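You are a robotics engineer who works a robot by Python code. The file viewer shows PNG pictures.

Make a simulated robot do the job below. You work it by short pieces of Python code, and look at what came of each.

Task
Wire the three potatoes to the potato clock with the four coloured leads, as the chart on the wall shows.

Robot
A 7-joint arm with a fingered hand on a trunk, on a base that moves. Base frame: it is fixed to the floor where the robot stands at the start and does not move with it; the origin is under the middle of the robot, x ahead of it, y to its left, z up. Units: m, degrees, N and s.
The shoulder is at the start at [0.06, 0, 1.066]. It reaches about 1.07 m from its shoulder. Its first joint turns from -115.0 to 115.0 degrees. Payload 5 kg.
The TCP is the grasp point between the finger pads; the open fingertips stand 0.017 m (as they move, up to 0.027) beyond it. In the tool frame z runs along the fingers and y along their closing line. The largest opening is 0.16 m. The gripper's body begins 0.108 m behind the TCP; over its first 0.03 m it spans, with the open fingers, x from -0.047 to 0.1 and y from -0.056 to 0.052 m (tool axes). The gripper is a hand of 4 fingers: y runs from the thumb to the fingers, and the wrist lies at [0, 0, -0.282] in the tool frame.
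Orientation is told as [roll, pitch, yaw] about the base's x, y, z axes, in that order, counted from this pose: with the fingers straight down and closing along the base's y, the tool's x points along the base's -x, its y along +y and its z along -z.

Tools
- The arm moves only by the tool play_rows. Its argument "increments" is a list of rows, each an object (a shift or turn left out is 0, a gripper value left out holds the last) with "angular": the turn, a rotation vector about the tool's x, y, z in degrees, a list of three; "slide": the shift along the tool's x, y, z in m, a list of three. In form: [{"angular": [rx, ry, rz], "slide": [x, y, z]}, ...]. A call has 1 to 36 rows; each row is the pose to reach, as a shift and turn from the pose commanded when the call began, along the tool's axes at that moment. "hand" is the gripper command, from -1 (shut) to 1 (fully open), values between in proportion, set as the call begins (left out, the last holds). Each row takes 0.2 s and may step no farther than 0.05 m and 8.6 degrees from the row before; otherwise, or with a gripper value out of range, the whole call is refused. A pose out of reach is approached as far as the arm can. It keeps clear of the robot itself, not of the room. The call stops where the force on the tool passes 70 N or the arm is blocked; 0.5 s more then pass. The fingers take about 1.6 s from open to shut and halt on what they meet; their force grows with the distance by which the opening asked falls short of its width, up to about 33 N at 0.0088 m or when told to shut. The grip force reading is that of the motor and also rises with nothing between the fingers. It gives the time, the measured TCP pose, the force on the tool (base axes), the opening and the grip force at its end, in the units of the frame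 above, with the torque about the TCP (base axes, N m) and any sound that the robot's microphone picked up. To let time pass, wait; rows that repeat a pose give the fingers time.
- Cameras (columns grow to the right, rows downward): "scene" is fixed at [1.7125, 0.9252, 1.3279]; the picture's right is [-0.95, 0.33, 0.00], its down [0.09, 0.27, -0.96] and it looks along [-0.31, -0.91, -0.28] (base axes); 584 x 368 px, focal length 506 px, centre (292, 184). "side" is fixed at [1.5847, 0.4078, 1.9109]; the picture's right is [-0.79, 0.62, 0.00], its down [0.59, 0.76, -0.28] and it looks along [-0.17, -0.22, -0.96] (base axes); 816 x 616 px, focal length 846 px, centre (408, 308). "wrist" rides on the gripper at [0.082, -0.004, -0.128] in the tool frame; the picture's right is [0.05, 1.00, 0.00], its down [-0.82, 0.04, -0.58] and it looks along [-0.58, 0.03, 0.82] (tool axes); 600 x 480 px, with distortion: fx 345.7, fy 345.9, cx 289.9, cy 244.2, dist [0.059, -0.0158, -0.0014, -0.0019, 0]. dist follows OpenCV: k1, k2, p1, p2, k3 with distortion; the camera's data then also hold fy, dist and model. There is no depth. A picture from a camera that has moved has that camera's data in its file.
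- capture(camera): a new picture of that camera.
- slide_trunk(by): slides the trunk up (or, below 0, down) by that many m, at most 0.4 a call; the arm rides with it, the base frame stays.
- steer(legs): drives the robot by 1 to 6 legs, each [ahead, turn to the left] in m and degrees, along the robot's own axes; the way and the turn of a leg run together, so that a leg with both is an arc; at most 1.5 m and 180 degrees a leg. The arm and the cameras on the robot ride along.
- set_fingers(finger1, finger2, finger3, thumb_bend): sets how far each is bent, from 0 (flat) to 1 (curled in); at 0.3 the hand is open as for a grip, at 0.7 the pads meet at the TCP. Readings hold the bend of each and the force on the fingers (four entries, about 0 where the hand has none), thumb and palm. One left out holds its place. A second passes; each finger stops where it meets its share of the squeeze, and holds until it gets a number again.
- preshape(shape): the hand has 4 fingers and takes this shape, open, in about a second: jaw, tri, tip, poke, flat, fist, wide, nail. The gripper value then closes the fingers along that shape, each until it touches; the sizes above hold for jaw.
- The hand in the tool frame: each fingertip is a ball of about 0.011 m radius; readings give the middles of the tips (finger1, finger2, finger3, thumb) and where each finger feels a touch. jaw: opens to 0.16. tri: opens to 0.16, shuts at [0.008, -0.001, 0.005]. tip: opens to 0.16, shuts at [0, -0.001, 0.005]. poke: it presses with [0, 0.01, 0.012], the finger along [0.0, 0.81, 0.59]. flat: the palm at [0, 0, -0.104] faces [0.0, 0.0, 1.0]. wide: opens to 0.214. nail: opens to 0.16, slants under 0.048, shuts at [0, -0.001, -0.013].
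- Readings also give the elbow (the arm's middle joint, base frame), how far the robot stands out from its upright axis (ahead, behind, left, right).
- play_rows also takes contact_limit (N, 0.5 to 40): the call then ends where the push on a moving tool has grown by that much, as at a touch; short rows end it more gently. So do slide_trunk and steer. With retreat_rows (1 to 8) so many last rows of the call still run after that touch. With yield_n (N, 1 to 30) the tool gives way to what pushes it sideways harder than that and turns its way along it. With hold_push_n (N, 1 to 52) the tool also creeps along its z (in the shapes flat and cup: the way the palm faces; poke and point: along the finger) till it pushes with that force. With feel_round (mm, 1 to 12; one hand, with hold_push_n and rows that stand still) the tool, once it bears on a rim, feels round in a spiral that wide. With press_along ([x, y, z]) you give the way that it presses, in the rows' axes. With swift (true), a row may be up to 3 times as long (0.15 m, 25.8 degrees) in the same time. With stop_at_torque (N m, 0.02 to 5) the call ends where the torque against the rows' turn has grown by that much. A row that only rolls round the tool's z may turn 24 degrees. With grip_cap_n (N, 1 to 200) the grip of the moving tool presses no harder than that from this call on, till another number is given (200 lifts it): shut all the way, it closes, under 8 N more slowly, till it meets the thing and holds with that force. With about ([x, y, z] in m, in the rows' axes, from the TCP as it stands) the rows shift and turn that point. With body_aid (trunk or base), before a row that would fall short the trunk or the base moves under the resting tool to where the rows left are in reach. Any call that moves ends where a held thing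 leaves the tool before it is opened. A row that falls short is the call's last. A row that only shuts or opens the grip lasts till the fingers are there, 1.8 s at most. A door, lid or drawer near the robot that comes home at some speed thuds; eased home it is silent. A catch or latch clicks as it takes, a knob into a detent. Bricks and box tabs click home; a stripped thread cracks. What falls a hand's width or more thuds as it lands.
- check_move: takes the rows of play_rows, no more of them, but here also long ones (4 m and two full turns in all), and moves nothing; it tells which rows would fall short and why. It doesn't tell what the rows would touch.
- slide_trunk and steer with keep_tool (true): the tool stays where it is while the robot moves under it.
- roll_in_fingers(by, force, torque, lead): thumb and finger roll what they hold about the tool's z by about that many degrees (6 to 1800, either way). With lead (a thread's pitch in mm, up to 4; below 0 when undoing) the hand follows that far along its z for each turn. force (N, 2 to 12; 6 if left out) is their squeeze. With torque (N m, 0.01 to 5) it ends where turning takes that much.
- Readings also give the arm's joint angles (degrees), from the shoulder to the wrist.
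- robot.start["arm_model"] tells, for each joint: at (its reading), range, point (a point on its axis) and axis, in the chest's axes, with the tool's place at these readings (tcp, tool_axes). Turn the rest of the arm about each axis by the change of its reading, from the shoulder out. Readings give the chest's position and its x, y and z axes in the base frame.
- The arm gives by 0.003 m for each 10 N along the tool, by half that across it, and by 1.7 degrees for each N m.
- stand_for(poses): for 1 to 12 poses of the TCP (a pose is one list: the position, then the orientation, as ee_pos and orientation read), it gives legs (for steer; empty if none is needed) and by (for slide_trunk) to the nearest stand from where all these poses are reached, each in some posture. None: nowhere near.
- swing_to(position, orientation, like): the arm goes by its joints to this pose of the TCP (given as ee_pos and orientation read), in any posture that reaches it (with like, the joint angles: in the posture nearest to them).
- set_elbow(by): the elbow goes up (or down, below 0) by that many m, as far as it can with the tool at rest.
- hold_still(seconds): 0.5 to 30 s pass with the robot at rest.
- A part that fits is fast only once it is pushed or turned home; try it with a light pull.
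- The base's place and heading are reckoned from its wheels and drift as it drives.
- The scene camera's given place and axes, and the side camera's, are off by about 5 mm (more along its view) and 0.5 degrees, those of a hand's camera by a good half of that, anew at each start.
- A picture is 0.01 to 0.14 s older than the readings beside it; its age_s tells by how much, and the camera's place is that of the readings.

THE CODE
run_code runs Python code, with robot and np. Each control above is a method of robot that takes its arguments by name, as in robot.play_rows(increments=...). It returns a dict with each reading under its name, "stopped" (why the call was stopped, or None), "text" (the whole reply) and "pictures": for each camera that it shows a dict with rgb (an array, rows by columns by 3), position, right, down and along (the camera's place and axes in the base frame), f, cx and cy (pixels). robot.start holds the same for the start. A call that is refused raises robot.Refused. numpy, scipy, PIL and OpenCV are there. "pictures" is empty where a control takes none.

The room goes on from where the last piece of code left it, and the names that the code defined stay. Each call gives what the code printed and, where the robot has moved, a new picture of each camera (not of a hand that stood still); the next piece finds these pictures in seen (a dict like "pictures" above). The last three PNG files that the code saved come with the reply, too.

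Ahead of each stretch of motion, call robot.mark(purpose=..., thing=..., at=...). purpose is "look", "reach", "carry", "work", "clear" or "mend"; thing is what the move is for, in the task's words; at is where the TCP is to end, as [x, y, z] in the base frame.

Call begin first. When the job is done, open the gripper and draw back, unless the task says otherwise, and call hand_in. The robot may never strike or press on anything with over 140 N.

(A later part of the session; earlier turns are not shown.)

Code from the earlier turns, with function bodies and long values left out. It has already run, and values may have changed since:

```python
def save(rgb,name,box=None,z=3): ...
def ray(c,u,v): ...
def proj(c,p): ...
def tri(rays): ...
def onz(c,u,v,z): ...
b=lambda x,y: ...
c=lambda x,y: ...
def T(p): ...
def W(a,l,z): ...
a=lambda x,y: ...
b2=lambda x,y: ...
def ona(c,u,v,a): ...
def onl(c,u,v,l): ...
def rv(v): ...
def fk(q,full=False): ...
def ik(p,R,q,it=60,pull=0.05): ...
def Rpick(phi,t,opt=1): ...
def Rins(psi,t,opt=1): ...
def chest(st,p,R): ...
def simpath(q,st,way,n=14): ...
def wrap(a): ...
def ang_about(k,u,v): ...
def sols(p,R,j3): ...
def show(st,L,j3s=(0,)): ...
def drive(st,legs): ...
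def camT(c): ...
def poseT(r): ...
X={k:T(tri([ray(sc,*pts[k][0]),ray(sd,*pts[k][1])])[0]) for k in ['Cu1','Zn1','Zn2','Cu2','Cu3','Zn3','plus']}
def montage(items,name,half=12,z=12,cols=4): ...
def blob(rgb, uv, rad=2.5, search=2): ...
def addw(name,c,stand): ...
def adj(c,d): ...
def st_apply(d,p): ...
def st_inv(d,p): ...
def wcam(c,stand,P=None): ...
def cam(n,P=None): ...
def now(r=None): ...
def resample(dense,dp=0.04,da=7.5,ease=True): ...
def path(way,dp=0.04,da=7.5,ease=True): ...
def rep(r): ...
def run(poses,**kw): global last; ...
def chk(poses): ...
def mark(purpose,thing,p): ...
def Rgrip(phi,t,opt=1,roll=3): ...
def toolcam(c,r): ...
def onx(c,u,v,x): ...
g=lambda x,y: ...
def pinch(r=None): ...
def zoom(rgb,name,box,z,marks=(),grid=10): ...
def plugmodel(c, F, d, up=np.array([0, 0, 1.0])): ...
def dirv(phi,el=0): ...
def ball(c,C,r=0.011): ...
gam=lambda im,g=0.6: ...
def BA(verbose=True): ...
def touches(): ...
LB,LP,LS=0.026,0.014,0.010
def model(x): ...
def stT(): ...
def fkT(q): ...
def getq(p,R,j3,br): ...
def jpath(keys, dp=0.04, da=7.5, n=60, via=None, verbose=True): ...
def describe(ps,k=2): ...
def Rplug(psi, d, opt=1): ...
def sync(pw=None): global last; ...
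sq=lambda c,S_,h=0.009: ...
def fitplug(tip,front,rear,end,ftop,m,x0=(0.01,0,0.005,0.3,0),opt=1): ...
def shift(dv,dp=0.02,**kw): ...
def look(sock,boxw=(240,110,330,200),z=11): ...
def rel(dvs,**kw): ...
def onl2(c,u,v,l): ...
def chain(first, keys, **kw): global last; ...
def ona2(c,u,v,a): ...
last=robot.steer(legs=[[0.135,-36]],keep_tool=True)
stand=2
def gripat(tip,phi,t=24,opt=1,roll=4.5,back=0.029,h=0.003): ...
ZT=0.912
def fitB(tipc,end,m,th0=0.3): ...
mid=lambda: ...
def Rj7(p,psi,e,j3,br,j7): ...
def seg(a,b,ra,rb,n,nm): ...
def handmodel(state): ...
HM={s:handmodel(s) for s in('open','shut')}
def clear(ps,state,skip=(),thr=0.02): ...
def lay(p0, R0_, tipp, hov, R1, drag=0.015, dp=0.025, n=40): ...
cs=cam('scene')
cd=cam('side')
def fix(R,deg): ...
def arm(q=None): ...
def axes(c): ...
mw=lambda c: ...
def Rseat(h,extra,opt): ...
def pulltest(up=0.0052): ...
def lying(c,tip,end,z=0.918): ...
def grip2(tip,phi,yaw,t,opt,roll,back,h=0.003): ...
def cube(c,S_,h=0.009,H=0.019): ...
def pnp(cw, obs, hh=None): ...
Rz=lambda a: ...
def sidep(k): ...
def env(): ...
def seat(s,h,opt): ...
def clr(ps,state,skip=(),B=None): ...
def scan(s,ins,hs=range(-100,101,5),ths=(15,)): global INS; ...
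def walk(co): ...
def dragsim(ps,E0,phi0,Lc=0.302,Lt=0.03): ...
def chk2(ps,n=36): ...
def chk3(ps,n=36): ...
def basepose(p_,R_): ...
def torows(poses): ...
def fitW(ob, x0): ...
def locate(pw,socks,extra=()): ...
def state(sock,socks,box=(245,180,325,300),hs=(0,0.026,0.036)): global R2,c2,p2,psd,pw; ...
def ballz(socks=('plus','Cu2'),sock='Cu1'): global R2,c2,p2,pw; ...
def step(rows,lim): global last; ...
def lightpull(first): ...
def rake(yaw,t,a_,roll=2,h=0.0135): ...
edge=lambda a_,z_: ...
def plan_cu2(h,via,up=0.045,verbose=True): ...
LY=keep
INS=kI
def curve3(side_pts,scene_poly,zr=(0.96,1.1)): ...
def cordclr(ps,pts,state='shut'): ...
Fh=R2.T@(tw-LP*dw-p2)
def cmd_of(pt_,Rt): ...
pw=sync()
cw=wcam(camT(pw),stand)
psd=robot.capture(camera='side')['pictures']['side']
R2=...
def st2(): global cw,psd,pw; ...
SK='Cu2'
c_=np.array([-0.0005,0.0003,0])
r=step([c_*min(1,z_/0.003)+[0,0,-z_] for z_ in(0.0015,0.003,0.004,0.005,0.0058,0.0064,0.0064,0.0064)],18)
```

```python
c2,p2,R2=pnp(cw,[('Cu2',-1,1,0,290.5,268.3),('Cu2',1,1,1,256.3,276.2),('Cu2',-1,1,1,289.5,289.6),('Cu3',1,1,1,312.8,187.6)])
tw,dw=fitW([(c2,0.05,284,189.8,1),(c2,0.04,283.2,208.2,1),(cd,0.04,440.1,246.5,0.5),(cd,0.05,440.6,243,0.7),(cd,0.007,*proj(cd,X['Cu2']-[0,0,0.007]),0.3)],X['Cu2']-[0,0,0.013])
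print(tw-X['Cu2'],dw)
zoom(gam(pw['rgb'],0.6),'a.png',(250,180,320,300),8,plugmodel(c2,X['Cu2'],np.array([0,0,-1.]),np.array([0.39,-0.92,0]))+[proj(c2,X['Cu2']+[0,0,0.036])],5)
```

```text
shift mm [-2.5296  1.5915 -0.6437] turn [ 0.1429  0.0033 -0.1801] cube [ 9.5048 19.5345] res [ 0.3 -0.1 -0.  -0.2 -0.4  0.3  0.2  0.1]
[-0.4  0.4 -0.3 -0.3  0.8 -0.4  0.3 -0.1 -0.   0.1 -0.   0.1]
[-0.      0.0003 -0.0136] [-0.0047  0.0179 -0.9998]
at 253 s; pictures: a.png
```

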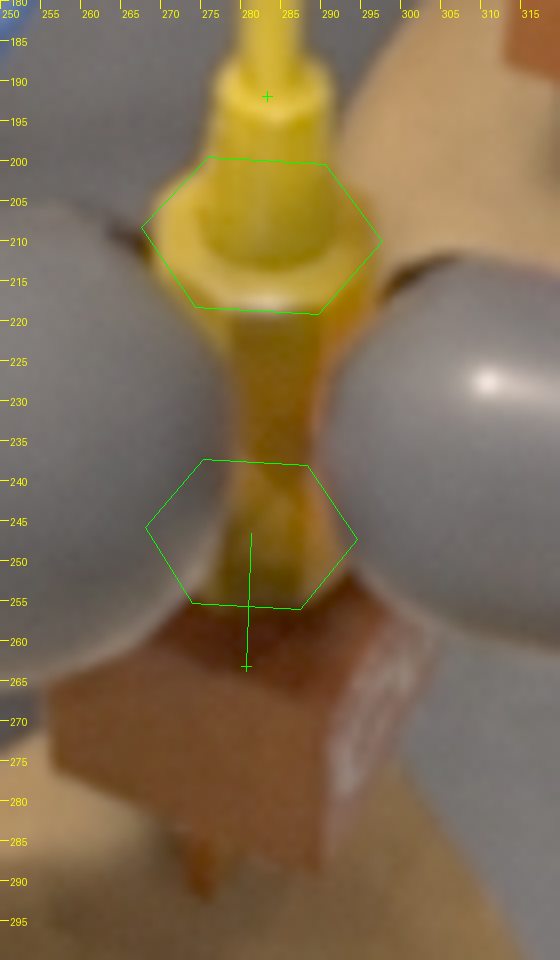

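```python
r=step([(0,0,-0.0006)]*3,30);f0=r['mean force'][2];sync();print(now()[0])
z0=now()[0][2]
f_,tot=lightpull(round((f0+3.2)/4500,4));print(f_,tot,now()[0][2]-z0);st2()
```

```text
None [0.2971 0.2184 9.77  ] None [ 0.0656 -0.0351  1.0169]
None [-0.4761  0.1239 -0.11  ] None 
None [-1.5474  1.2991 -0.27  ] None 0.00082
None [-1.9538  1.4418 -3.52  ] None 0.0007844444444444444
-3.52 0.004504444444444445 -0.0004505948758113387
at 257 s; pictures: scene, wrist, side, a.png, b.png
```

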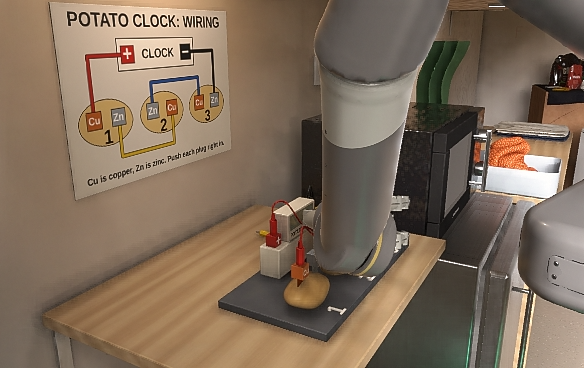

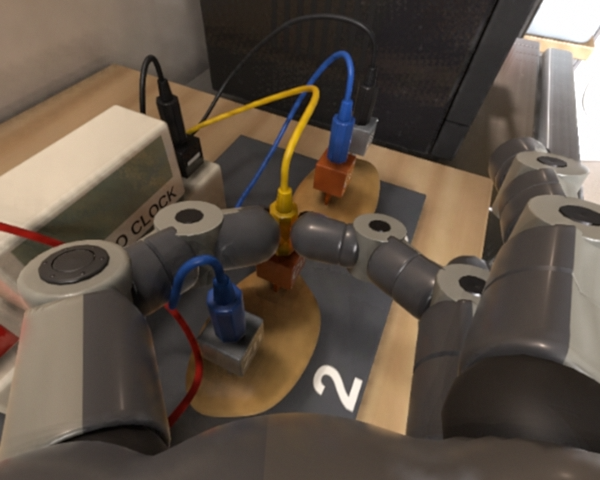

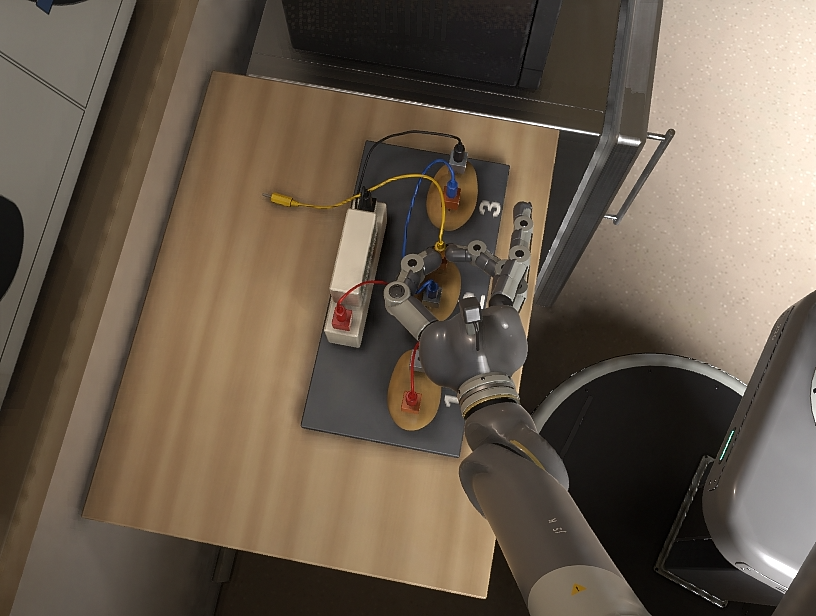

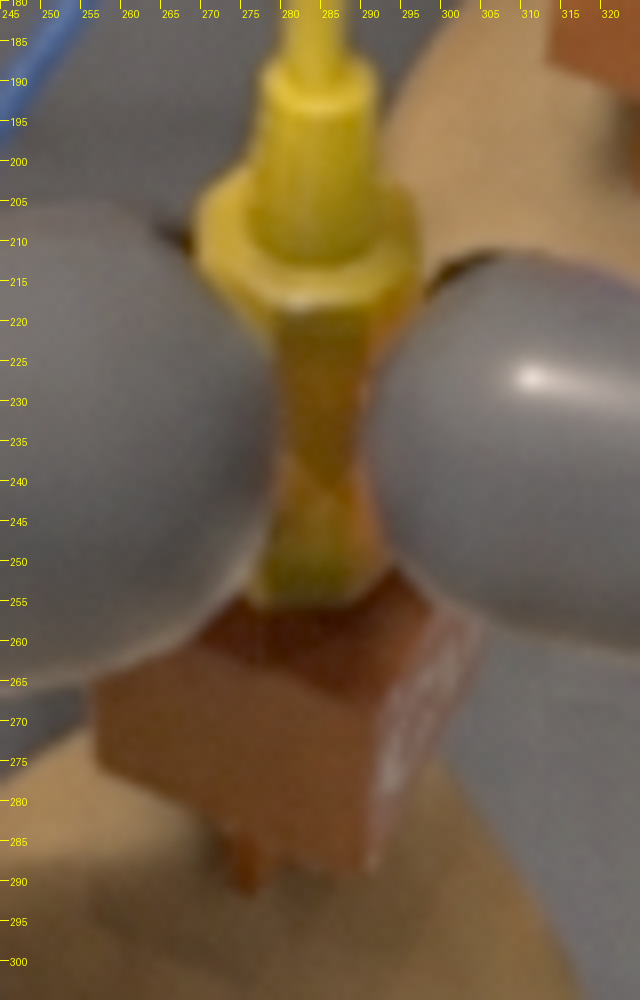

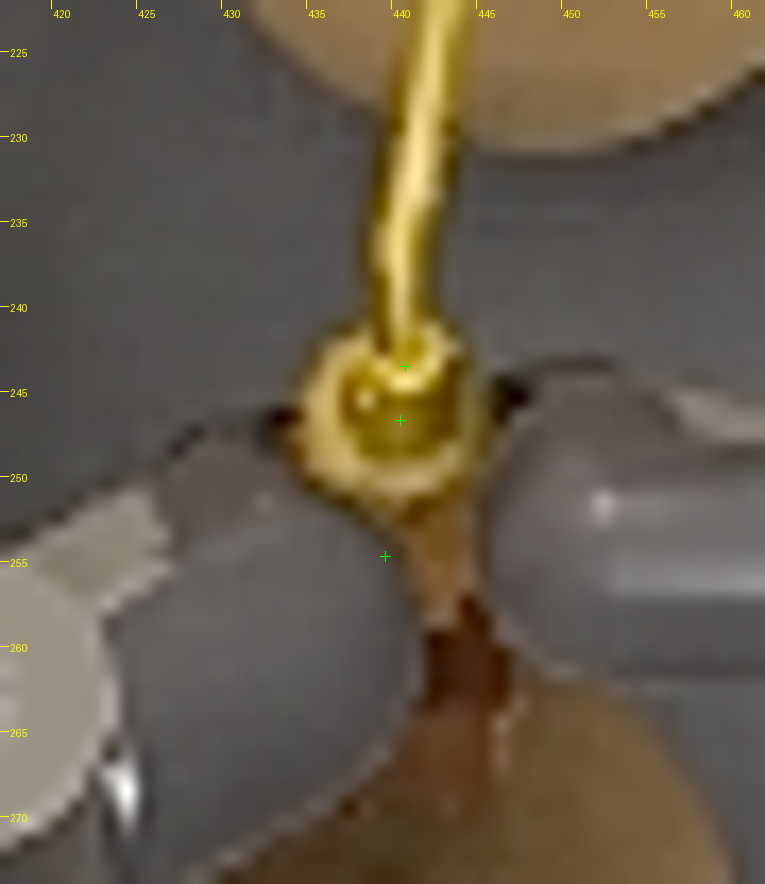

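```python
INS.add('Cu2')
zoom(gam(psd['rgb'],0.8),'a.png',(255,165,395,225),8,[],10)
psn=robot.capture(camera='scene')['pictures']['scene'];zoom(gam(psn['rgb'],0.8),'b.png',(245,195,320,260),12,[],10)
```

```text
at 257 s; pictures: a.png, b.png
```

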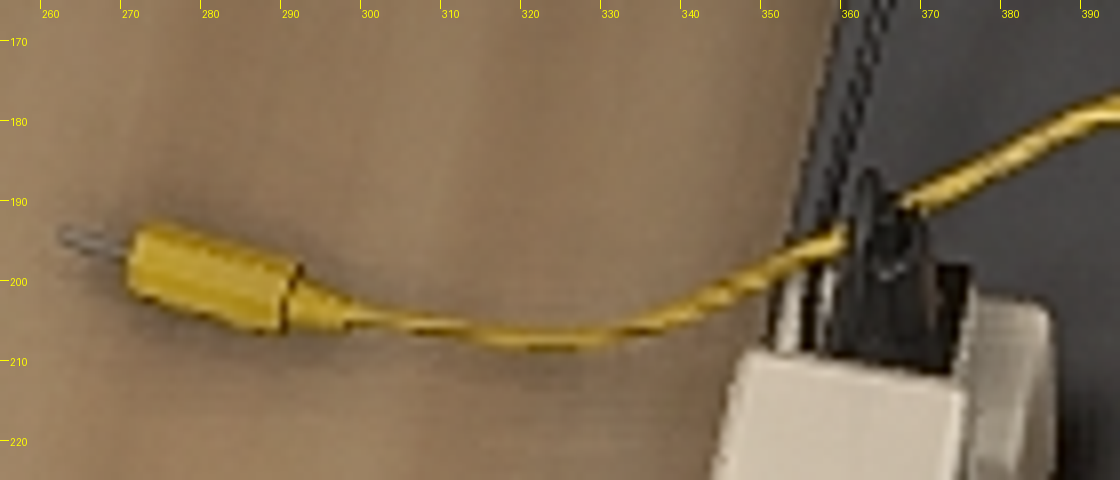

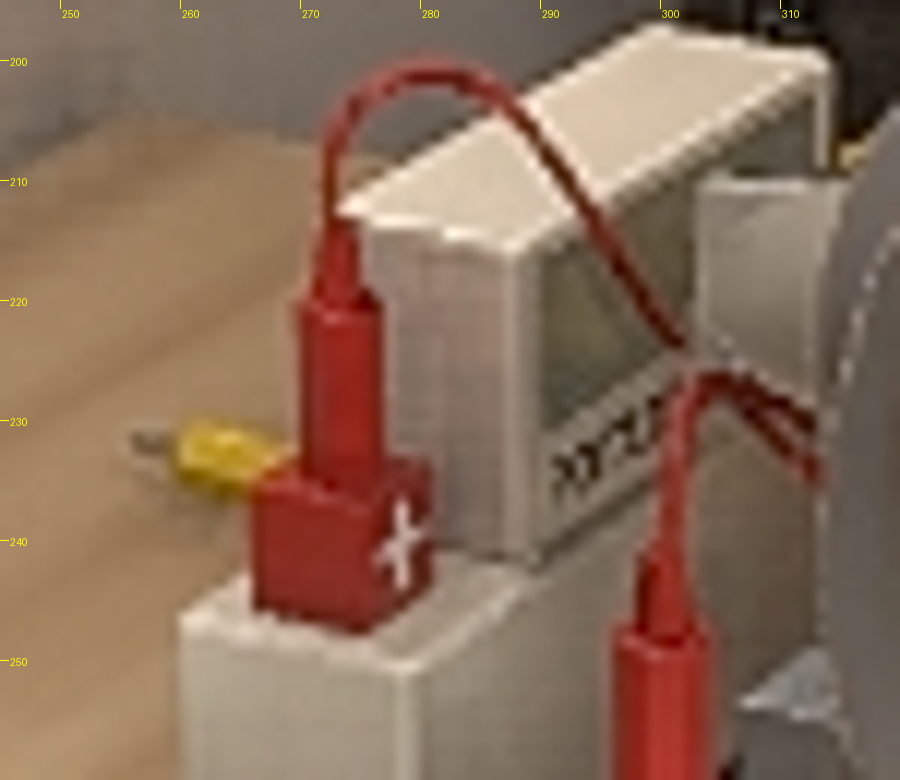

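```python
LY['yR']=lying(cd,(262.3,194),(298.5,204.2));tipR,phR=LY['yR'];print(LY, proj(cs,tipR))
sk=['yR%d'%i for i in range(6)]
for t_ in(22,18,14,10):
  for yw in(0,-10,10):
    P_=grip2(tipR,phR,yw,t_,1,4.5,0.029);print(t_,yw,end=' ');clear([P_],'open',skip=sk,thr=0.035)
print({k:v for k,v in env().items() if k in('display','clock','minus','minusplug','microwave')}, env().keys())
C,rr,nm=HM['open'];print([(np.round(c,3).tolist(),round(r_,3)) for c,r_,n_ in zip(C,rr,nm) if n_=='body'][:40])
```

```text
tip [ 0.3052 -0.0996  0.918 ] len 0.0490 phi -5.9
{'yR': (array([ 0.3057, -0.0997,  0.918 ]), np.float64(-5.884686754381728))} [256.2191 231.208 ]
22 0 clearance mm: {'minusplug': '-8 body@0', 'table': '1 thumb@0', 'display': '3 body@0', 'minus': '16 body@0', 'clock': '22 body@0', 'board': '29 idle@0'}
22 -10 clearance mm: {'display': '-11 body@0', 'minusplug': '-1 body@0', 'table': '1 thumb@0', 'board': '14 idle@0', 'clock': '17 idle@0', 'minus': '18 body@0'}
22 10 clearance mm: {'minusplug': '-3 body@0', 'table': '1 thumb@0', 'display': '8 body@0', 'minus': '17 body@0', 'clock': '21 body@0'}
18 0 clearance mm: {'minusplug': '1 body@0', 'table': '1 thumb@0', 'display': '7 body@0', 'minus': '26 body@0', 'clock': '30 body@0', 'board': '31 idle@0'}
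18 -10 clearance mm: {'display': '-0 body@0', 'table': '1 thumb@0', 'minusplug': '6 body@0', 'board': '14 idle@0', 'clock': '24 idle@0', 'minus': '28 body@0'}
18 10 clearance mm: {'table': '1 thumb@0', 'minusplug': '3 body@0', 'display': '15 body@0', 'minus': '26 body@0', 'clock': '29 body@0'}
14 0 clearance mm: {'table': '2 thumb@0', 'minusplug': '12 body@0', 'display': '15 body@0', 'board': '34 idle@0', 'minus': '35 body@0'}
14 -10 clearance mm: {'table': '2 thumb@0', 'display': '11 body@0', 'board': '15 idle@0', 'minusplug': '16 body@0', 'clock': '31 idle@0'}
14 10 clearance mm: {'table': '2 thumb@0', 'minusplug': '12 body@0', 'display': '23 body@0', 'minus': '35 body@0'}
10 0 clearance mm: {'table': '2 thumb@0', 'minusplug': '23 body@0', 'display': '24 body@0'}
10 -10 clearance mm: {'table': '2 thumb@0', 'board': '16 idle@0', 'display': '21 body@0', 'minusplug': '26 body@0'}
10 10 clearance mm: {'table': '2 thumb@0', 'minusplug': '22 body@0', 'display': '31 body@0'}
{'clock': ((0.138, -0.099, 0.9), (0.183, 0.084, 0.982)), 'display': ((0.143, -0.057, 0.9), (0.177, 0.043, 1.03)), 'microwave': ((-0.025, -0.9, 0.8), (0.35, -0.35, 1.12)), 'minus': (array([ 0.1506, -0.0858,  0.9816]), array([ 0.1686, -0.0678,  1.0006])), 'minusplug': (array([ 0.1536, -0.0828,  1.0006]), array([ 0.1656, -0.0708,  1.0376]))} dict_keys(['table', 'board', 'clock', 'display', 'wall', 'microwave', 'fridge', 'counter', 'shelf', 'Cu1', 'Cu1plug', 'Zn1', 'Zn2', 'Zn2plug', 'Cu2', 'Cu2plug', 'Cu3', 'Cu3plug', 'Zn3', 'Zn3plug', 'plus', 'plusplug', 'minus', 'minusplug', 'yR0', 'yR1', 'yR2', 'yR3', 'yR4', 'yR5'])
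[([0.0, 0.0, -0.138], np.float64(0.053)), ([-0.048, 0.0, -0.15], np.float64(0.02))]
at 257 s; pictures: none, as the robot has not moved
```

```python
keep=dict(LY);LY.clear()
scan('Zn1',INS,hs=range(-100,101,5),ths=(8,12,16))
dA_=np.array([np.cos(np.radians(12)),0,np.sin(np.radians(12))])
for h in(-80,-75,-70):
    R_=Rplug(h,dA_,1);P_=(X['Zn1']+[0,0,0.015],R_);print(h,end=' ');clear([P_],'shut',thr=0.03);clear([P_],'open',thr=0.03)
LY=keep
Pg=grip2(tipR,phR,0,14,1,4.5,0.029)
show(stT(),[('pick',Pg),('Zn1A',(X['Zn1']+[0,0,0.015],Rplug(-75,dA_,1)))],(-40,-20,0,20))
print(robot.start['arm_model'])
```

```text
Zn1 A 8 -90:-1/16 -85:7/16 -80:15/16 -75:16/16 -70:14/16 -65:10/15 -60:6/13 -55:2/8 5:5/2 10:9/5 15:4/-0
Zn1 A 12 -90:1/19 -85:9/23 -80:17/21 -75:18/19 -70:15/17 -65:10/16 -60:6/13 -55:2/8 5:5/2 10:9/4 15:4/-0 65:-1/-1
Zn1 A 16 -90:3/21 -85:11/23 -80:19/21 -75:19/20 -70:15/18 -65:11/16 -60:7/13 -55:2/9 -50:-2/5 5:5/1 10:8/4 15:3/-1 65:1/2
Zn1 B 8 -100:19/20 -95:20/22 -90:20/23 -85:18/20 -80:17/18 -75:15/16 -70:13/14 -65:12/12 -60:9/10 -55:5/8 -50:1/6
Zn1 B 12 -100:19/21 -95:20/23 -90:20/23 -85:19/21 -80:17/19 -75:15/17 -70:14/15 -65:12/12 -60:9/10 -55:5/8 -50:1/6
Zn1 B 16 -100:20/21 -95:21/23 -90:21/24 -85:19/22 -80:17/20 -75:16/18 -70:14/15 -65:12/13 -60:9/10 -55:5/8 -50:1/6
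-80 clearance mm: {'Zn1': '7 f2@0', 'clock': '17 idle@0', 'Cu1plug': '18 f2@0', 'plusplug': '20 idle@0', 'Cu1': '20 f2@0', 'table': '25 cam@0', 'plus': '29 idle@0'}
clearance mm: {'Zn1': '10 f2@0', 'Cu1plug': '20 f2@0', 'Cu1': '21 f2@0', 'table': '25 cam@0'}
-75 clearance mm: {'Zn1': '7 f2@0', 'Cu1plug': '17 f2@0', 'Cu1': '20 f2@0', 'clock': '25 idle@0', 'table': '25 cam@0', 'plusplug': '28 idle@0'}
clearance mm: {'Zn1': '10 f2@0', 'Cu1plug': '17 f2@0', 'Cu1': '19 f2@0', 'table': '25 cam@0'}
-70 clearance mm: {'Zn1': '7 f2@0', 'Cu1plug': '14 f2@0', 'Cu1': '17 f2@0', 'table': '25 cam@0'}
clearance mm: {'Zn1': '10 f2@0', 'Cu1plug': '15 f2@0', 'Cu1': '17 f2@0', 'table': '25 cam@0'}
(np.float64(-0.4243609827497617), np.float64(0.1081331769427624), np.float64(1.2642343241043446), np.float64(-17.39683401058422))
 pick      [-30, 60, -40, 91, 49, 41, 29] [-110, -41, -130] | [-16, 54, -20, 91, 23, 30, 50] [-142, -30, -115] | [-2, 52, 0, 91, -12, 27, 77] [-178, -27, -89] | [12, 54, 20, 91, -47, 32, 101] [150, -32, -63]
 Zn1A      [-90, 67, -40, 114, -53, 66, 40] [162, -66, -104] | [-73, 58, -20, 114, -78, 81, 49] [149, -81, -84] | [-54, 55, 0, 114, -97, 99, 50] [144, -99, -70] | [-36, 58, 20, 114, -117, 119, 45] [144, -119, -55]
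{'at': [15.43, 9.67, 1.56, 100.53, -24.04, 82.7, -127.55], 'range': [[-112.0, 112.0], [-18.0, 155.0], [-147.0, 147.0], [2.0, 147.0], [-164.0, 164.0], [-164.0, 164.0], [-172.0, 172.0]], 'point': [[0.06, 0.0, -0.0999], [0.06, 0.0, 0.0001], [0.0787, -0.0052, 0.1145], [0.1604, -0.0266, 0.3748], [0.2883, -0.0582, 0.3685], [0.5319, -0.1181, 0.2762], [0.532, -0.1181, 0.2062]], 'axis': [[0.0, 0.0, -1.0], [0.2661, 0.9639, 0.0], [0.1619, -0.0447, 0.9858], [0.2401, 0.9707, 0.0046], [0.9114, -0.2238, -0.3453], [0.5278, 0.6865, -0.5002], [0.0002, -0.0001, -1.0]], 'slides': [False, False, False, False, False, False, False], 'tcp': [0.532, -0.1181, -0.0056], 'tool_axes': [[-1.0, 0.0, -0.0002], [0.0, 1.0, -0.0001], [0.0002, -0.0001, -1.0]]}
at 257 s; pictures: none, as the robot has not moved
```

```python
CORD=np.array([(0.066,-0.05,1.06),(0.075,-0.09,1.055),(0.12,-0.10,1.03),(0.16,-0.09,1.0),(0.17,-0.07,1.055),(0.185,-0.06,1.04),(0.18,-0.15,1.0),(0.155,-0.165,1.04),(0.13,-0.17,1.06),(0.09,-0.165,1.065),(0.09,-0.12,1.065),(0.154,0.052,1.058),(0.067,0.13,1.054)])
p,R=now();hd=dirv(-66)
hovg=Pg[0]+[0,0,0.017]
Rh=grip2(tipR,phR,0,10,1,4.5,0.029)[1]
ps=chain([(p-0.004*hd+[0,0,0.03],R),(p-0.012*hd+[0,0,0.075],R)],[(hovg+[0.008,0,0.12],Rh,-20,1)],via=[(0,0.3,(0.11,-0.02,1.17)),(0,0.65,(0.22,-0.06,1.17))])
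ps=resample([now()]+ps+path.__globals__['resample']([ps[-1],(hovg+[0.004,0,0.04],Pg[1]),(hovg,Pg[1])],ease=False))
clear(ps,'open',skip=sk,thr=0.05);cordclr(ps,CORD,'open');describe(ps,2)
```

```text
miss 0.000 qmin [ -77.   15.  -38.   85.  -94.   52. -114.] qmax [-16.  45. -20. 138.   2.  58.  57.] end [-16.  43. -20.  85.   2.  52.  57.]
clearance mm: {'Cu2plug': '5 thumb@0', 'Zn2plug': '14 thumb@0', 'display': '18 thumb@0', 'table': '19 thumb@47', 'minusplug': '21 body@47', 'Cu1plug': '23 body@0', 'Cu2': '24 thumb@0', 'Zn2': '28 thumb@0', 'Zn1': '28 body@0', 'plusplug': '30 thumb@0', 'Cu1': '40 body@0', 'board': '41 idle@47', 'plus': '45 thumb@0', 'minus': '47 body@47', 'clock': '49 idle@47'}
20b 23f 42f 45f 48f 51f 55f 60f 64f 67f 72f 72i 63i 54i 53i 55i 48i 46i 51i 48i 47i 54i 68i 87i 107i 121f 118t 116t 114t 112t 110t 107t 104t 101t 97t 93t 90t 88t 86t 84t 83t 84t 87t 89i 71i 41b 17b 9b
[ 0.065 -0.034  1.03 ] z [ 0.4  -0.88 -0.27] x [ 0.11 -0.25  0.96] low idle 0.990 cam 1.156
[ 0.061 -0.025  1.093] z [ 0.39 -0.88 -0.28] x [ 0.08 -0.27  0.96] low idle 1.049 cam 1.219
[ 0.065 -0.023  1.104] z [ 0.35 -0.86 -0.37] x [-0.11 -0.43  0.9 ] low idle 1.040 cam 1.234
[ 0.069 -0.022  1.117] z [ 0.32 -0.84 -0.44] x [-0.31 -0.53  0.79] low idle 1.035 cam 1.243
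[ 0.074 -0.021  1.13 ] z [ 0.29 -0.81 -0.51] x [-0.5  -0.59  0.64] low idle 1.036 cam 1.249
[ 0.08  -0.021  1.142] z [ 0.27 -0.77 -0.58] x [-0.68 -0.58  0.46] low idle 1.043 cam 1.250
[ 0.087 -0.02   1.154] z [ 0.25 -0.73 -0.63] x [-0.82 -0.51  0.26] low idle 1.055 cam 1.248
[ 0.095 -0.02   1.164] z [ 0.24 -0.7  -0.67] x [-0.92 -0.38  0.07] low idle 1.070 cam 1.243
[ 0.105 -0.02   1.169] z [ 0.22 -0.67 -0.71] x [-0.97 -0.21 -0.11] low idle 1.079 cam 1.235
[ 0.117 -0.021  1.17 ] z [ 0.2  -0.64 -0.74] x [-0.97 -0.   -0.26] low idle 1.083 cam 1.225
[ 0.132 -0.024  1.17 ] z [ 0.18 -0.61 -0.77] x [-0.9   0.22 -0.38] low idle 1.091 cam 1.215
[ 0.149 -0.029  1.17 ] z [ 0.16 -0.58 -0.8 ] x [-0.78  0.42 -0.47] low idle 1.103 cam 1.209
[ 0.167 -0.036  1.17 ] z [ 0.15 -0.55 -0.82] x [-0.6   0.61 -0.52] low idle 1.117 cam 1.207
[ 0.186 -0.044  1.17 ] z [ 0.15 -0.51 -0.85] x [-0.39  0.75 -0.53] low idle 1.134 cam 1.209
[ 0.203 -0.052  1.17 ] z [ 0.15 -0.47 -0.87] x [-0.16  0.86 -0.49] low idle 1.150 cam 1.215
[ 0.217 -0.059  1.17 ] z [ 0.16 -0.43 -0.89] x [ 0.08  0.9  -0.42] low idle 1.166 cam 1.224
[ 0.23  -0.065  1.167] z [ 0.17 -0.38 -0.91] x [ 0.32  0.9  -0.31] low idle 1.177 cam 1.235
[ 0.242 -0.071  1.158] z [ 0.17 -0.33 -0.93] x [ 0.53  0.82 -0.19] low idle 1.176 cam 1.239
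[ 0.253 -0.077  1.141] z [ 0.17 -0.28 -0.94] x [ 0.72  0.69 -0.07] low idle 1.163 cam 1.236
[ 0.264 -0.083  1.119] z [ 0.17 -0.23 -0.96] x [0.86 0.51 0.03] low idle 1.138 cam 1.226
[ 0.273 -0.089  1.094] z [ 0.16 -0.18 -0.97] x [0.95 0.28 0.11] low idle 1.103 cam 1.210
[ 0.281 -0.096  1.066] z [ 0.16 -0.12 -0.98] x [0.99 0.04 0.16] low idle 1.064 cam 1.188
[ 0.283 -0.099  1.013] z [ 0.2  -0.1  -0.98] x [ 0.97 -0.08  0.21] low idle 1.004 cam 1.139
[ 0.278 -0.099  0.946] z [ 0.23 -0.1  -0.97] x [ 0.97 -0.08  0.24] low idle 0.936 cam 1.075
at 257 s; pictures: none, as the robot has not moved
```

```python
mark('clear','yellow lead',p+[0,0,0.075])
r=rel([(0,0,-0.001)]*3,hand=-0.72);sync()
p,R=now()
ps=chain([(p-0.004*hd+[0,0,0.03],R),(p-0.012*hd+[0,0,0.075],R)],[(hovg+[0.008,0,0.12],Rh,-20,1)],via=[(0,0.3,(0.11,-0.02,1.17)),(0,0.65,(0.22,-0.06,1.17))])
ps=resample([now()]+ps+resample([ps[-1],(hovg+[0.004,0,0.04],Pg[1]),(hovg,Pg[1])],ease=False),da=8)
print(r['gripper_width'],r.get('touch'))
if r['gripper_width']>0.017 and chk2(ps):
    n1=len(ps)-36 if len(ps)>36 else 4
    run(ps[:n1])
    if not last['stopped']:
        mark('reach','yellow lead',Pg[0]);run(ps[n1:])
    pw=sync();cw=wcam(camT(pw),stand)
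    zoom(gam(pw['rgb'],0.8),'a.png',(220,110,360,280),6,plugmodel(cw,tipR-LP*dirv(phR),dirv(phR)),10)
```

```text
stop None | p [ 0.0648 -0.0355  1.0172] | F [-0.1506  0.1316 -0.4   ] | w 0.0212 g 0.0 | ff [0.1, 0.0, 0.1, 0.0, 0.0, 0.0] | q [-78.3, 61.3, -38.6, 133.2, -88.7, 47.0, -102.7]
   tips [[0.0303, 0.1212, -0.0112], [0.0, 0.0216, -0.012], [-0.0299, 0.1233, -0.0146], [0.0008, -0.0231, -0.0142]] {'mean force': [0.28, -0.11, -0.83], "joints allow a turn about the tool's z of": [360.0, -70.0], 'stops so far': '2, the hardest at 73 N'}
miss 0.000 qmin [ -77.   15.  -39.   85.  -93.   52. -115.] qmax [-16.  45. -20. 137.   2.  58.  57.] end [-16.  43. -20.  85.   2.  52.  57.]
0.0212 None
46 every row is in reach
stop None | p [ 0.0764 -0.0203  1.1381] | F [0.6112 0.3955 0.5   ] | w 0.0227 g 0.0 | ff [0.0, 0.0, 0.0, 0.0, 0.0, 0.1] | q [-78.9, 26.3, -49.6, 133.0, -72.9, 50.1, -94.8]
   tips [[0.0301, 0.1236, -0.0132], [0.0, 0.0216, -0.012], [-0.0293, 0.1248, -0.0156], [0.0008, -0.0231, -0.0142]] {"joints allow a turn about the tool's z of": [360.0, -80.0], 'stops so far': '2, the hardest at 73 N'}
stop None | p [ 0.2777 -0.0958  0.9302] | F [-0.1696  0.4138  0.4   ] | w 0.0227 g 0.0 | ff [0.0, 0.0, 0.0, 0.0, 0.0, 0.1] | q [-31.5, 59.4, -42.8, 90.9, 48.1, 43.2, 28.8]
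   tips [[0.0301, 0.1236, -0.0132], [0.0, 0.0216, -0.012], [-0.0293, 0.1248, -0.0156], [0.0008, -0.0231, -0.0142]] {"joints allow a turn about the tool's z of": [160.0, -280.0], 'stops so far': '2, the hardest at 73 N'}
at 268 s; pictures: scene, wrist, side, a.png
```

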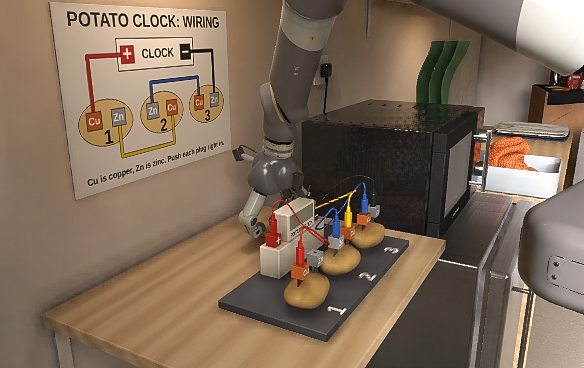

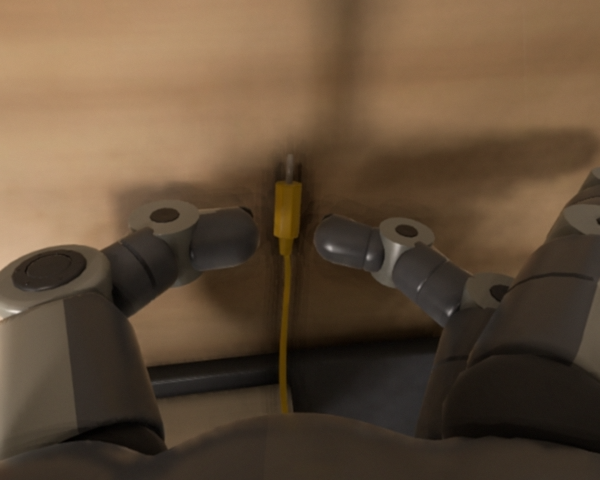

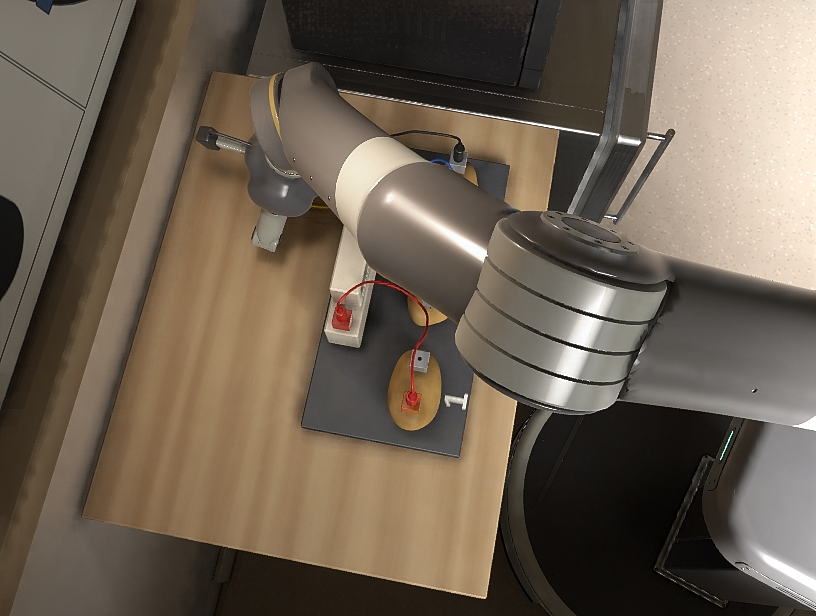

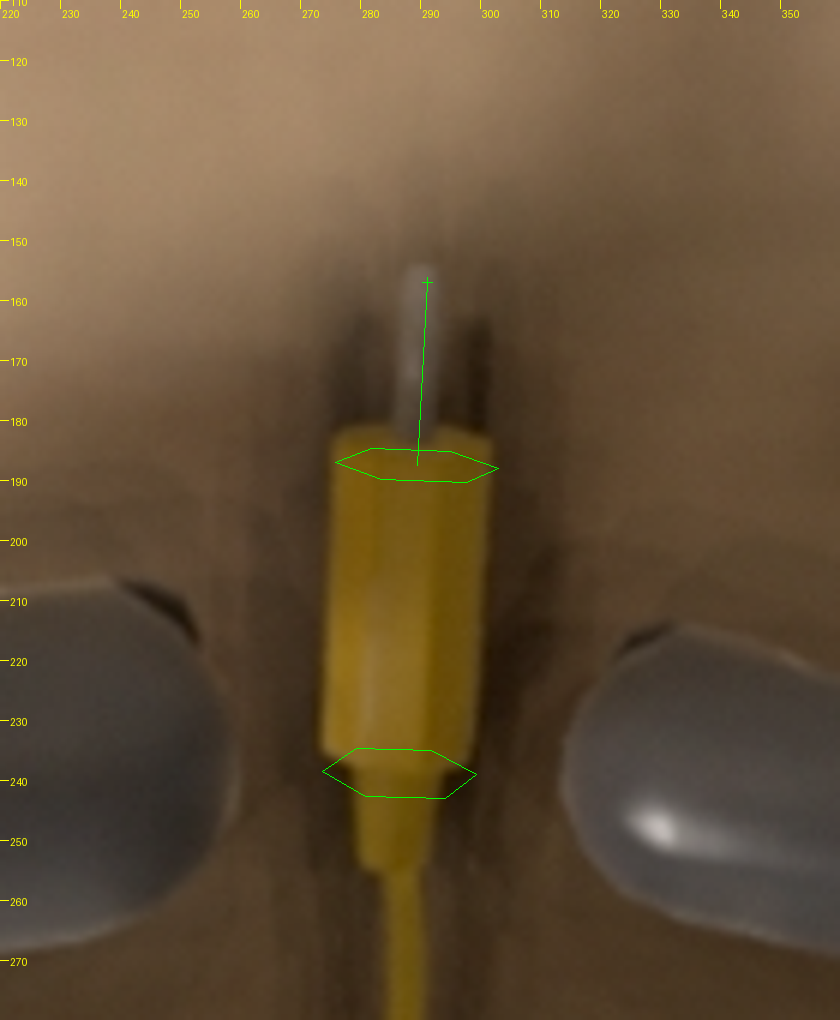

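```python
t2,ph2=lying(cw,(290,153.8),(285.3,253.5));print(t2,ph2)
p,R=now();G=np.array([t2[0],t2[1],ZT+0.003])-0.029*dirv(ph2);tg=G-R@np.array([0,-0.002,0]);dv=tg-p;print(tg,dv)
clear([(tg,R)],'open',skip=sk,thr=0.02)
if np.linalg.norm(dv[:2])<0.005:
    r=rel([dv*[1,1,0.35],dv*[1,1,0.65],dv*[1,1,0.85],dv,dv+[0,0,-0.001],dv+[0,0,-0.002],dv+[0,0,-0.003],dv+[0,0,-0.004]],contact_limit=2)
    pw=sync();zoom(gam(pw['rgb'],0.8),'a.png',(220,130,360,300),6,[],10)
```

```text
tip [ 0.3072 -0.0991  0.918 ] len 0.0495 phi -5.4
[ 0.3074 -0.0992  0.918 ] -5.416868436986665
[ 0.2784 -0.0984  0.9152] [ 0.     -0.0025 -0.0146]
clearance mm: {'table': '2 thumb@0', 'minusplug': '14 body@0', 'display': '16 body@0'}
stop None | p [ 0.2758 -0.0986  0.9144] | F [ 0.5834 -0.2442 -0.6   ] | w 0.0227 g 0.1 | ff [0.0, 0.0, 0.0, 0.0, 0.0, 0.1] | q [-30.4, 60.7, -41.4, 90.7, 49.8, 41.5, 28.0]
   tips [[0.0301, 0.1236, -0.0132], [0.0, 0.0216, -0.012], [-0.0293, 0.1248, -0.0156], [0.0008, -0.0231, -0.0142]] {"joints allow a turn about the tool's z of": [160.0, -280.0], 'stops so far': '2, the hardest at 73 N'}
at 270 s; pictures: scene, wrist, side, a.png
```

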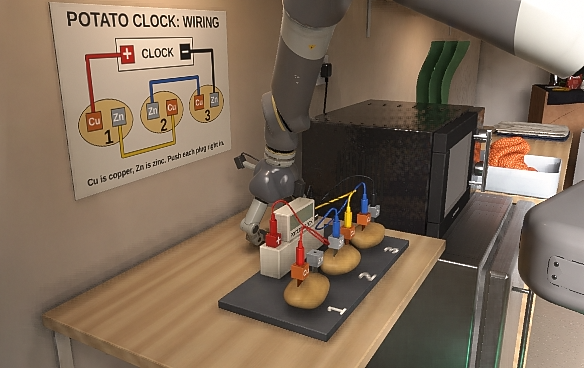

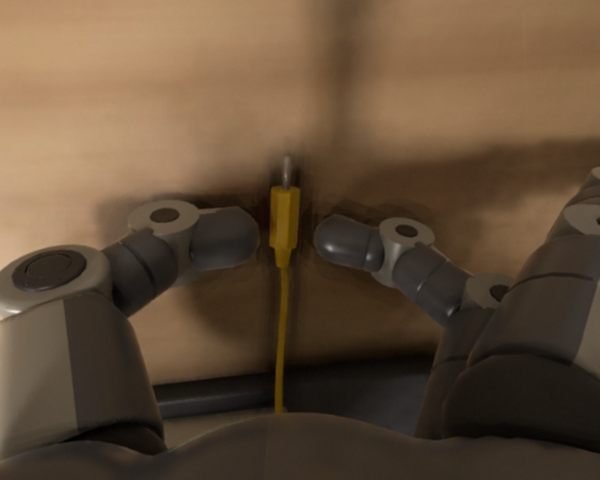

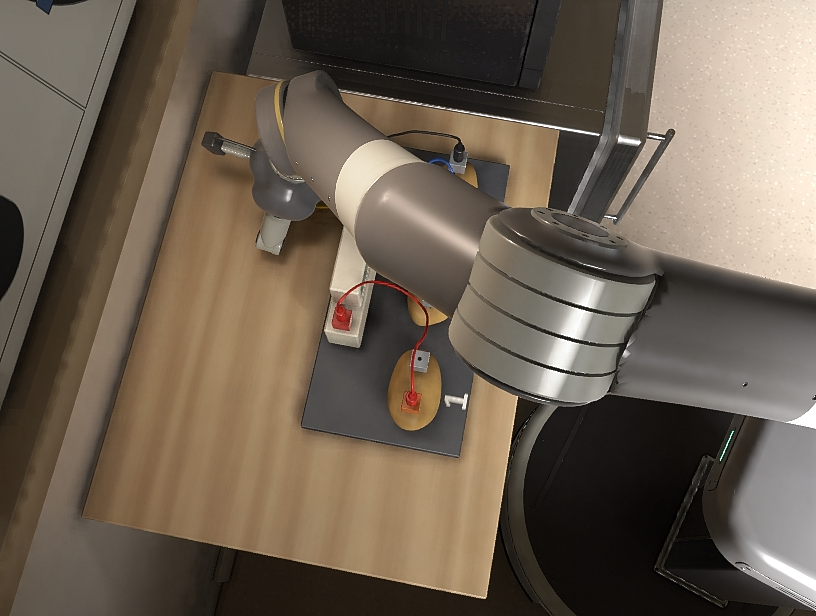

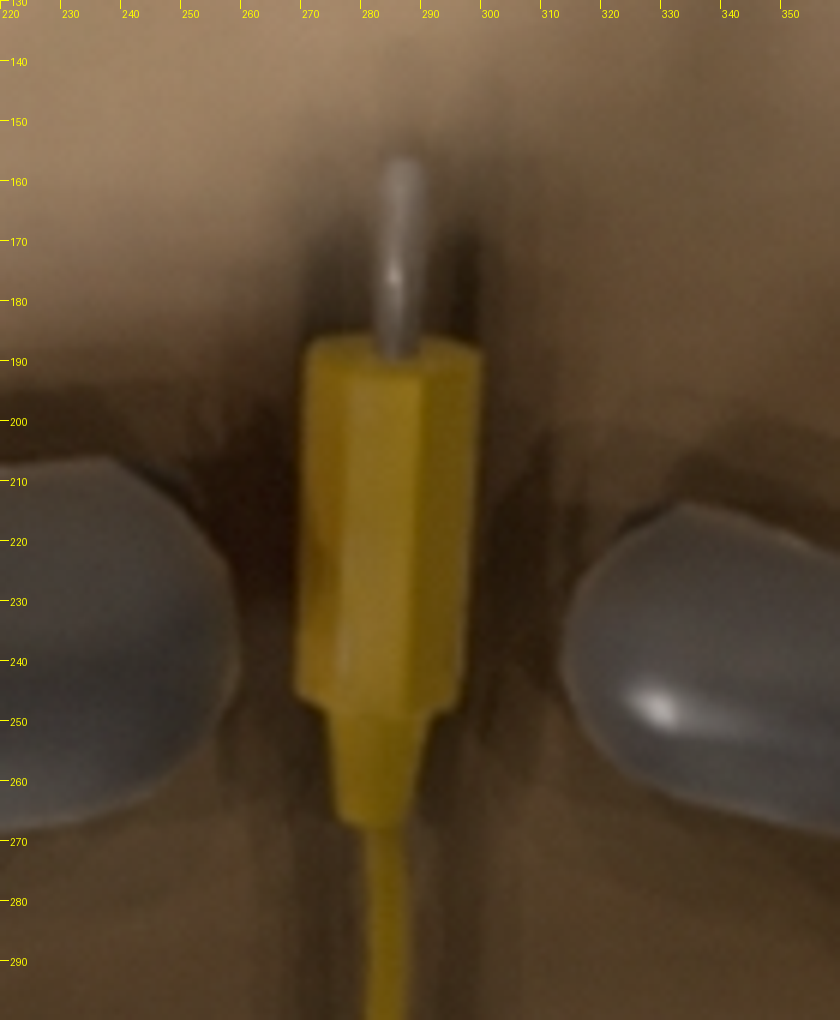

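```python
r=rel([(0,0,-z_) for z_ in(0.001,0.002,0.003,0.004,0.005)],contact_limit=2)
pw=sync();zoom(gam(pw['rgb'],0.8),'a.png',(220,130,360,300),6,[],10)
```

```text
stop stopped in row 3: the force on the tool changed by as much as was asked; the commanded pose now lies on the row's line, as far along as the tool got | p [ 0.2772 -0.1007  0.9134] | F [-0.6302 -0.1133  0.1   ] | w 0.0228 g 0.1 | ff [0.0, 0.0, 0.0, 0.1, 0.4, 0.0] | q [-30.2, 60.7, -41.3, 90.6, 49.8, 41.5, 27.9]
   tips [[0.0301, 0.1236, -0.0132], [0.0, 0.0216, -0.012], [-0.0293, 0.1248, -0.0156], [0.0008, -0.0231, -0.0142]] {'touch': [None, None, None, [-0.0079, -0.0254, -0.0024]], "joints allow a turn about the tool's z of": [160.0, -280.0], 'stops so far': '2, the hardest at 73 N', 'stopped in row 3': "the force on the tool changed by as much as was asked; the commanded pose now lies on the row's line, as far along as the tool got"}
at 271 s; pictures: scene, wrist, side, a.png
```

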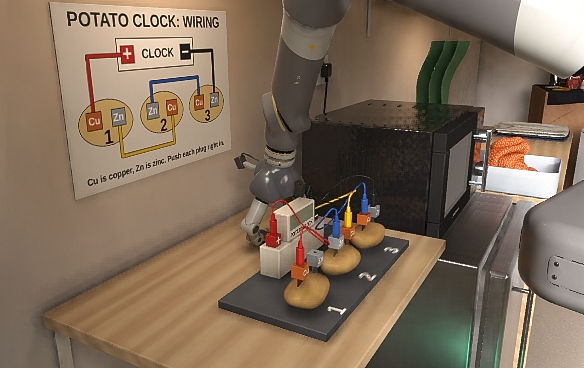

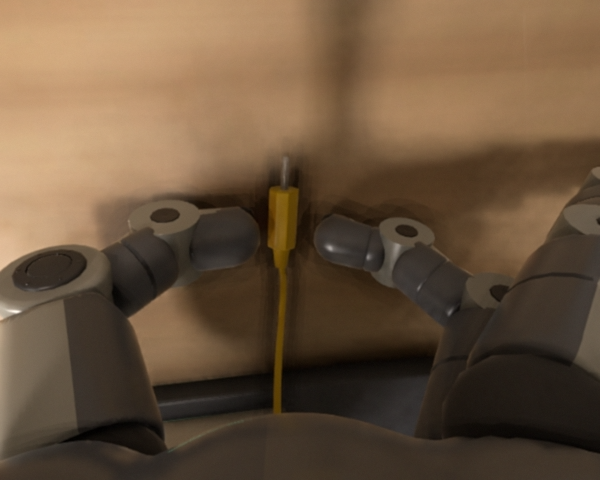

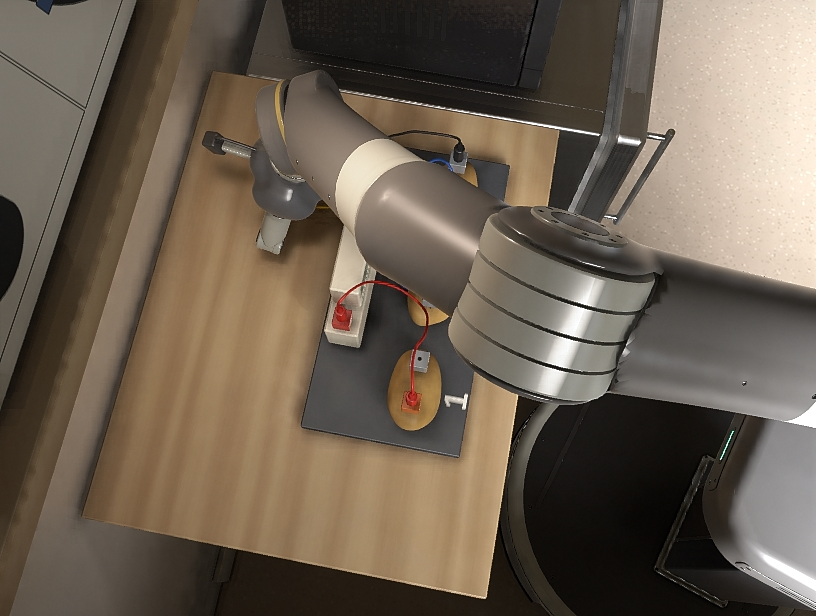

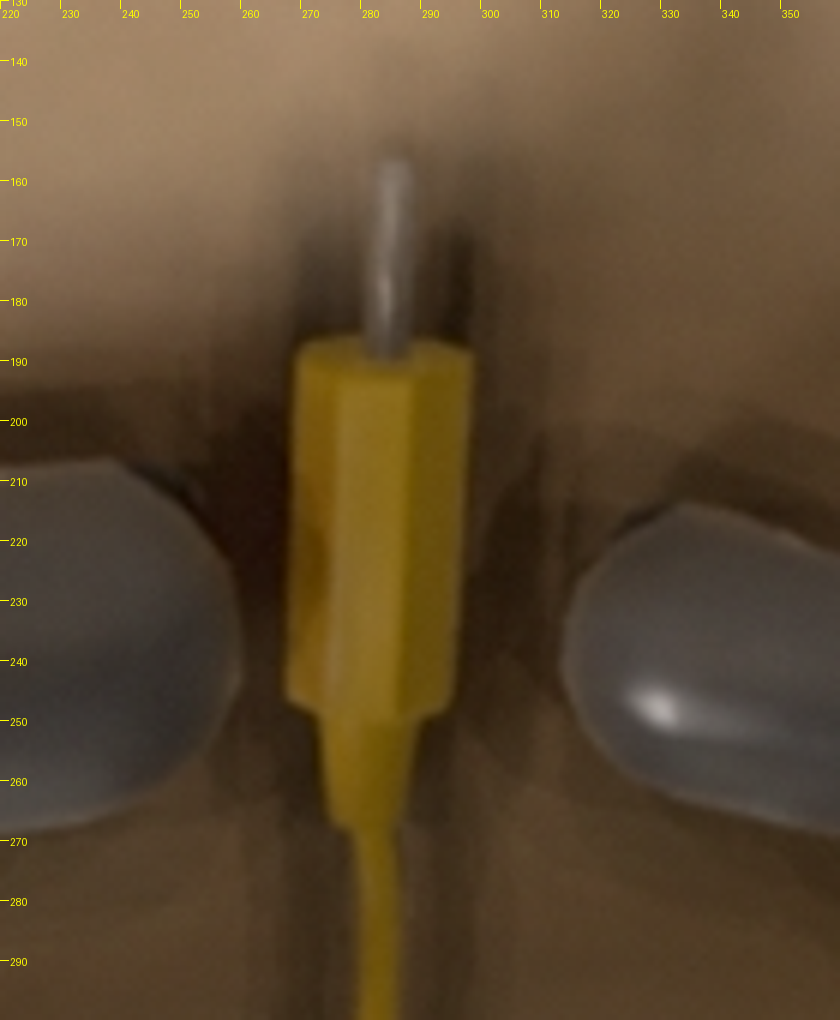

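```python
r=rel([(0,0,0.0002)],hand=-1,grip_cap_n=10)
tc=r.get('touch') or [None]*4
if tc[1] is not None and tc[3] is not None and 0.009<tc[1][1]-tc[3][1]<0.015:
    mark('carry','yellow lead',X['Zn1']+[0,0,0.015])
    r=rel([(0,0,z_) for z_ in(0.0007,0.0015,0.003,0.006,0.012,0.019,0.025)])
pw=sync();zoom(gam(pw['rgb'],0.7),'a.png',(245,140,325,280),7,[],10)
```

```text
stop None | p [ 0.2772 -0.1006  0.9137] | F [-0.0563 -0.2164  1.2   ] | w 0.0056 g 7.2 | ff [0.0, 4.4, 0.1, 0.0, 4.1, 0.1] | q [-30.3, 60.7, -41.3, 90.6, 49.8, 41.5, 27.9]
   tips [[0.0298, 0.1169, -0.0071], [0.0003, 0.0119, -0.0123], [-0.0303, 0.1162, -0.0087], [-0.0001, -0.0167, -0.0139]] {'touch': [None, [0.003, 0.0037, -0.0052], None, [0.0026, -0.0082, -0.0048]], "joints allow a turn about the tool's z of": [160.0, -280.0], 'stops so far': '2, the hardest at 73 N'}
stop None | p [ 0.278  -0.1001  0.9379] | F [-0.5081  0.1784  0.3   ] | w 0.0036 g 4.9 | ff [0.0, 4.6, 0.0, 0.1, 4.6, 0.1] | q [-31.2, 58.7, -42.9, 91.0, 47.3, 43.6, 28.8]
   tips [[0.0301, 0.1032, 0.0008], [0.0005, 0.0116, -0.0108], [-0.0304, 0.0997, 0.0025], [0.0003, -0.0166, -0.0132]] {'touch': [None, [0.0027, 0.0039, -0.0042], None, [0.0037, -0.0079, -0.0042]], "joints allow a turn about the tool's z of": [160.0, -280.0], 'stops so far': '2, the hardest at 73 N'}
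at 275 s; pictures: scene, wrist, side, a.png
```

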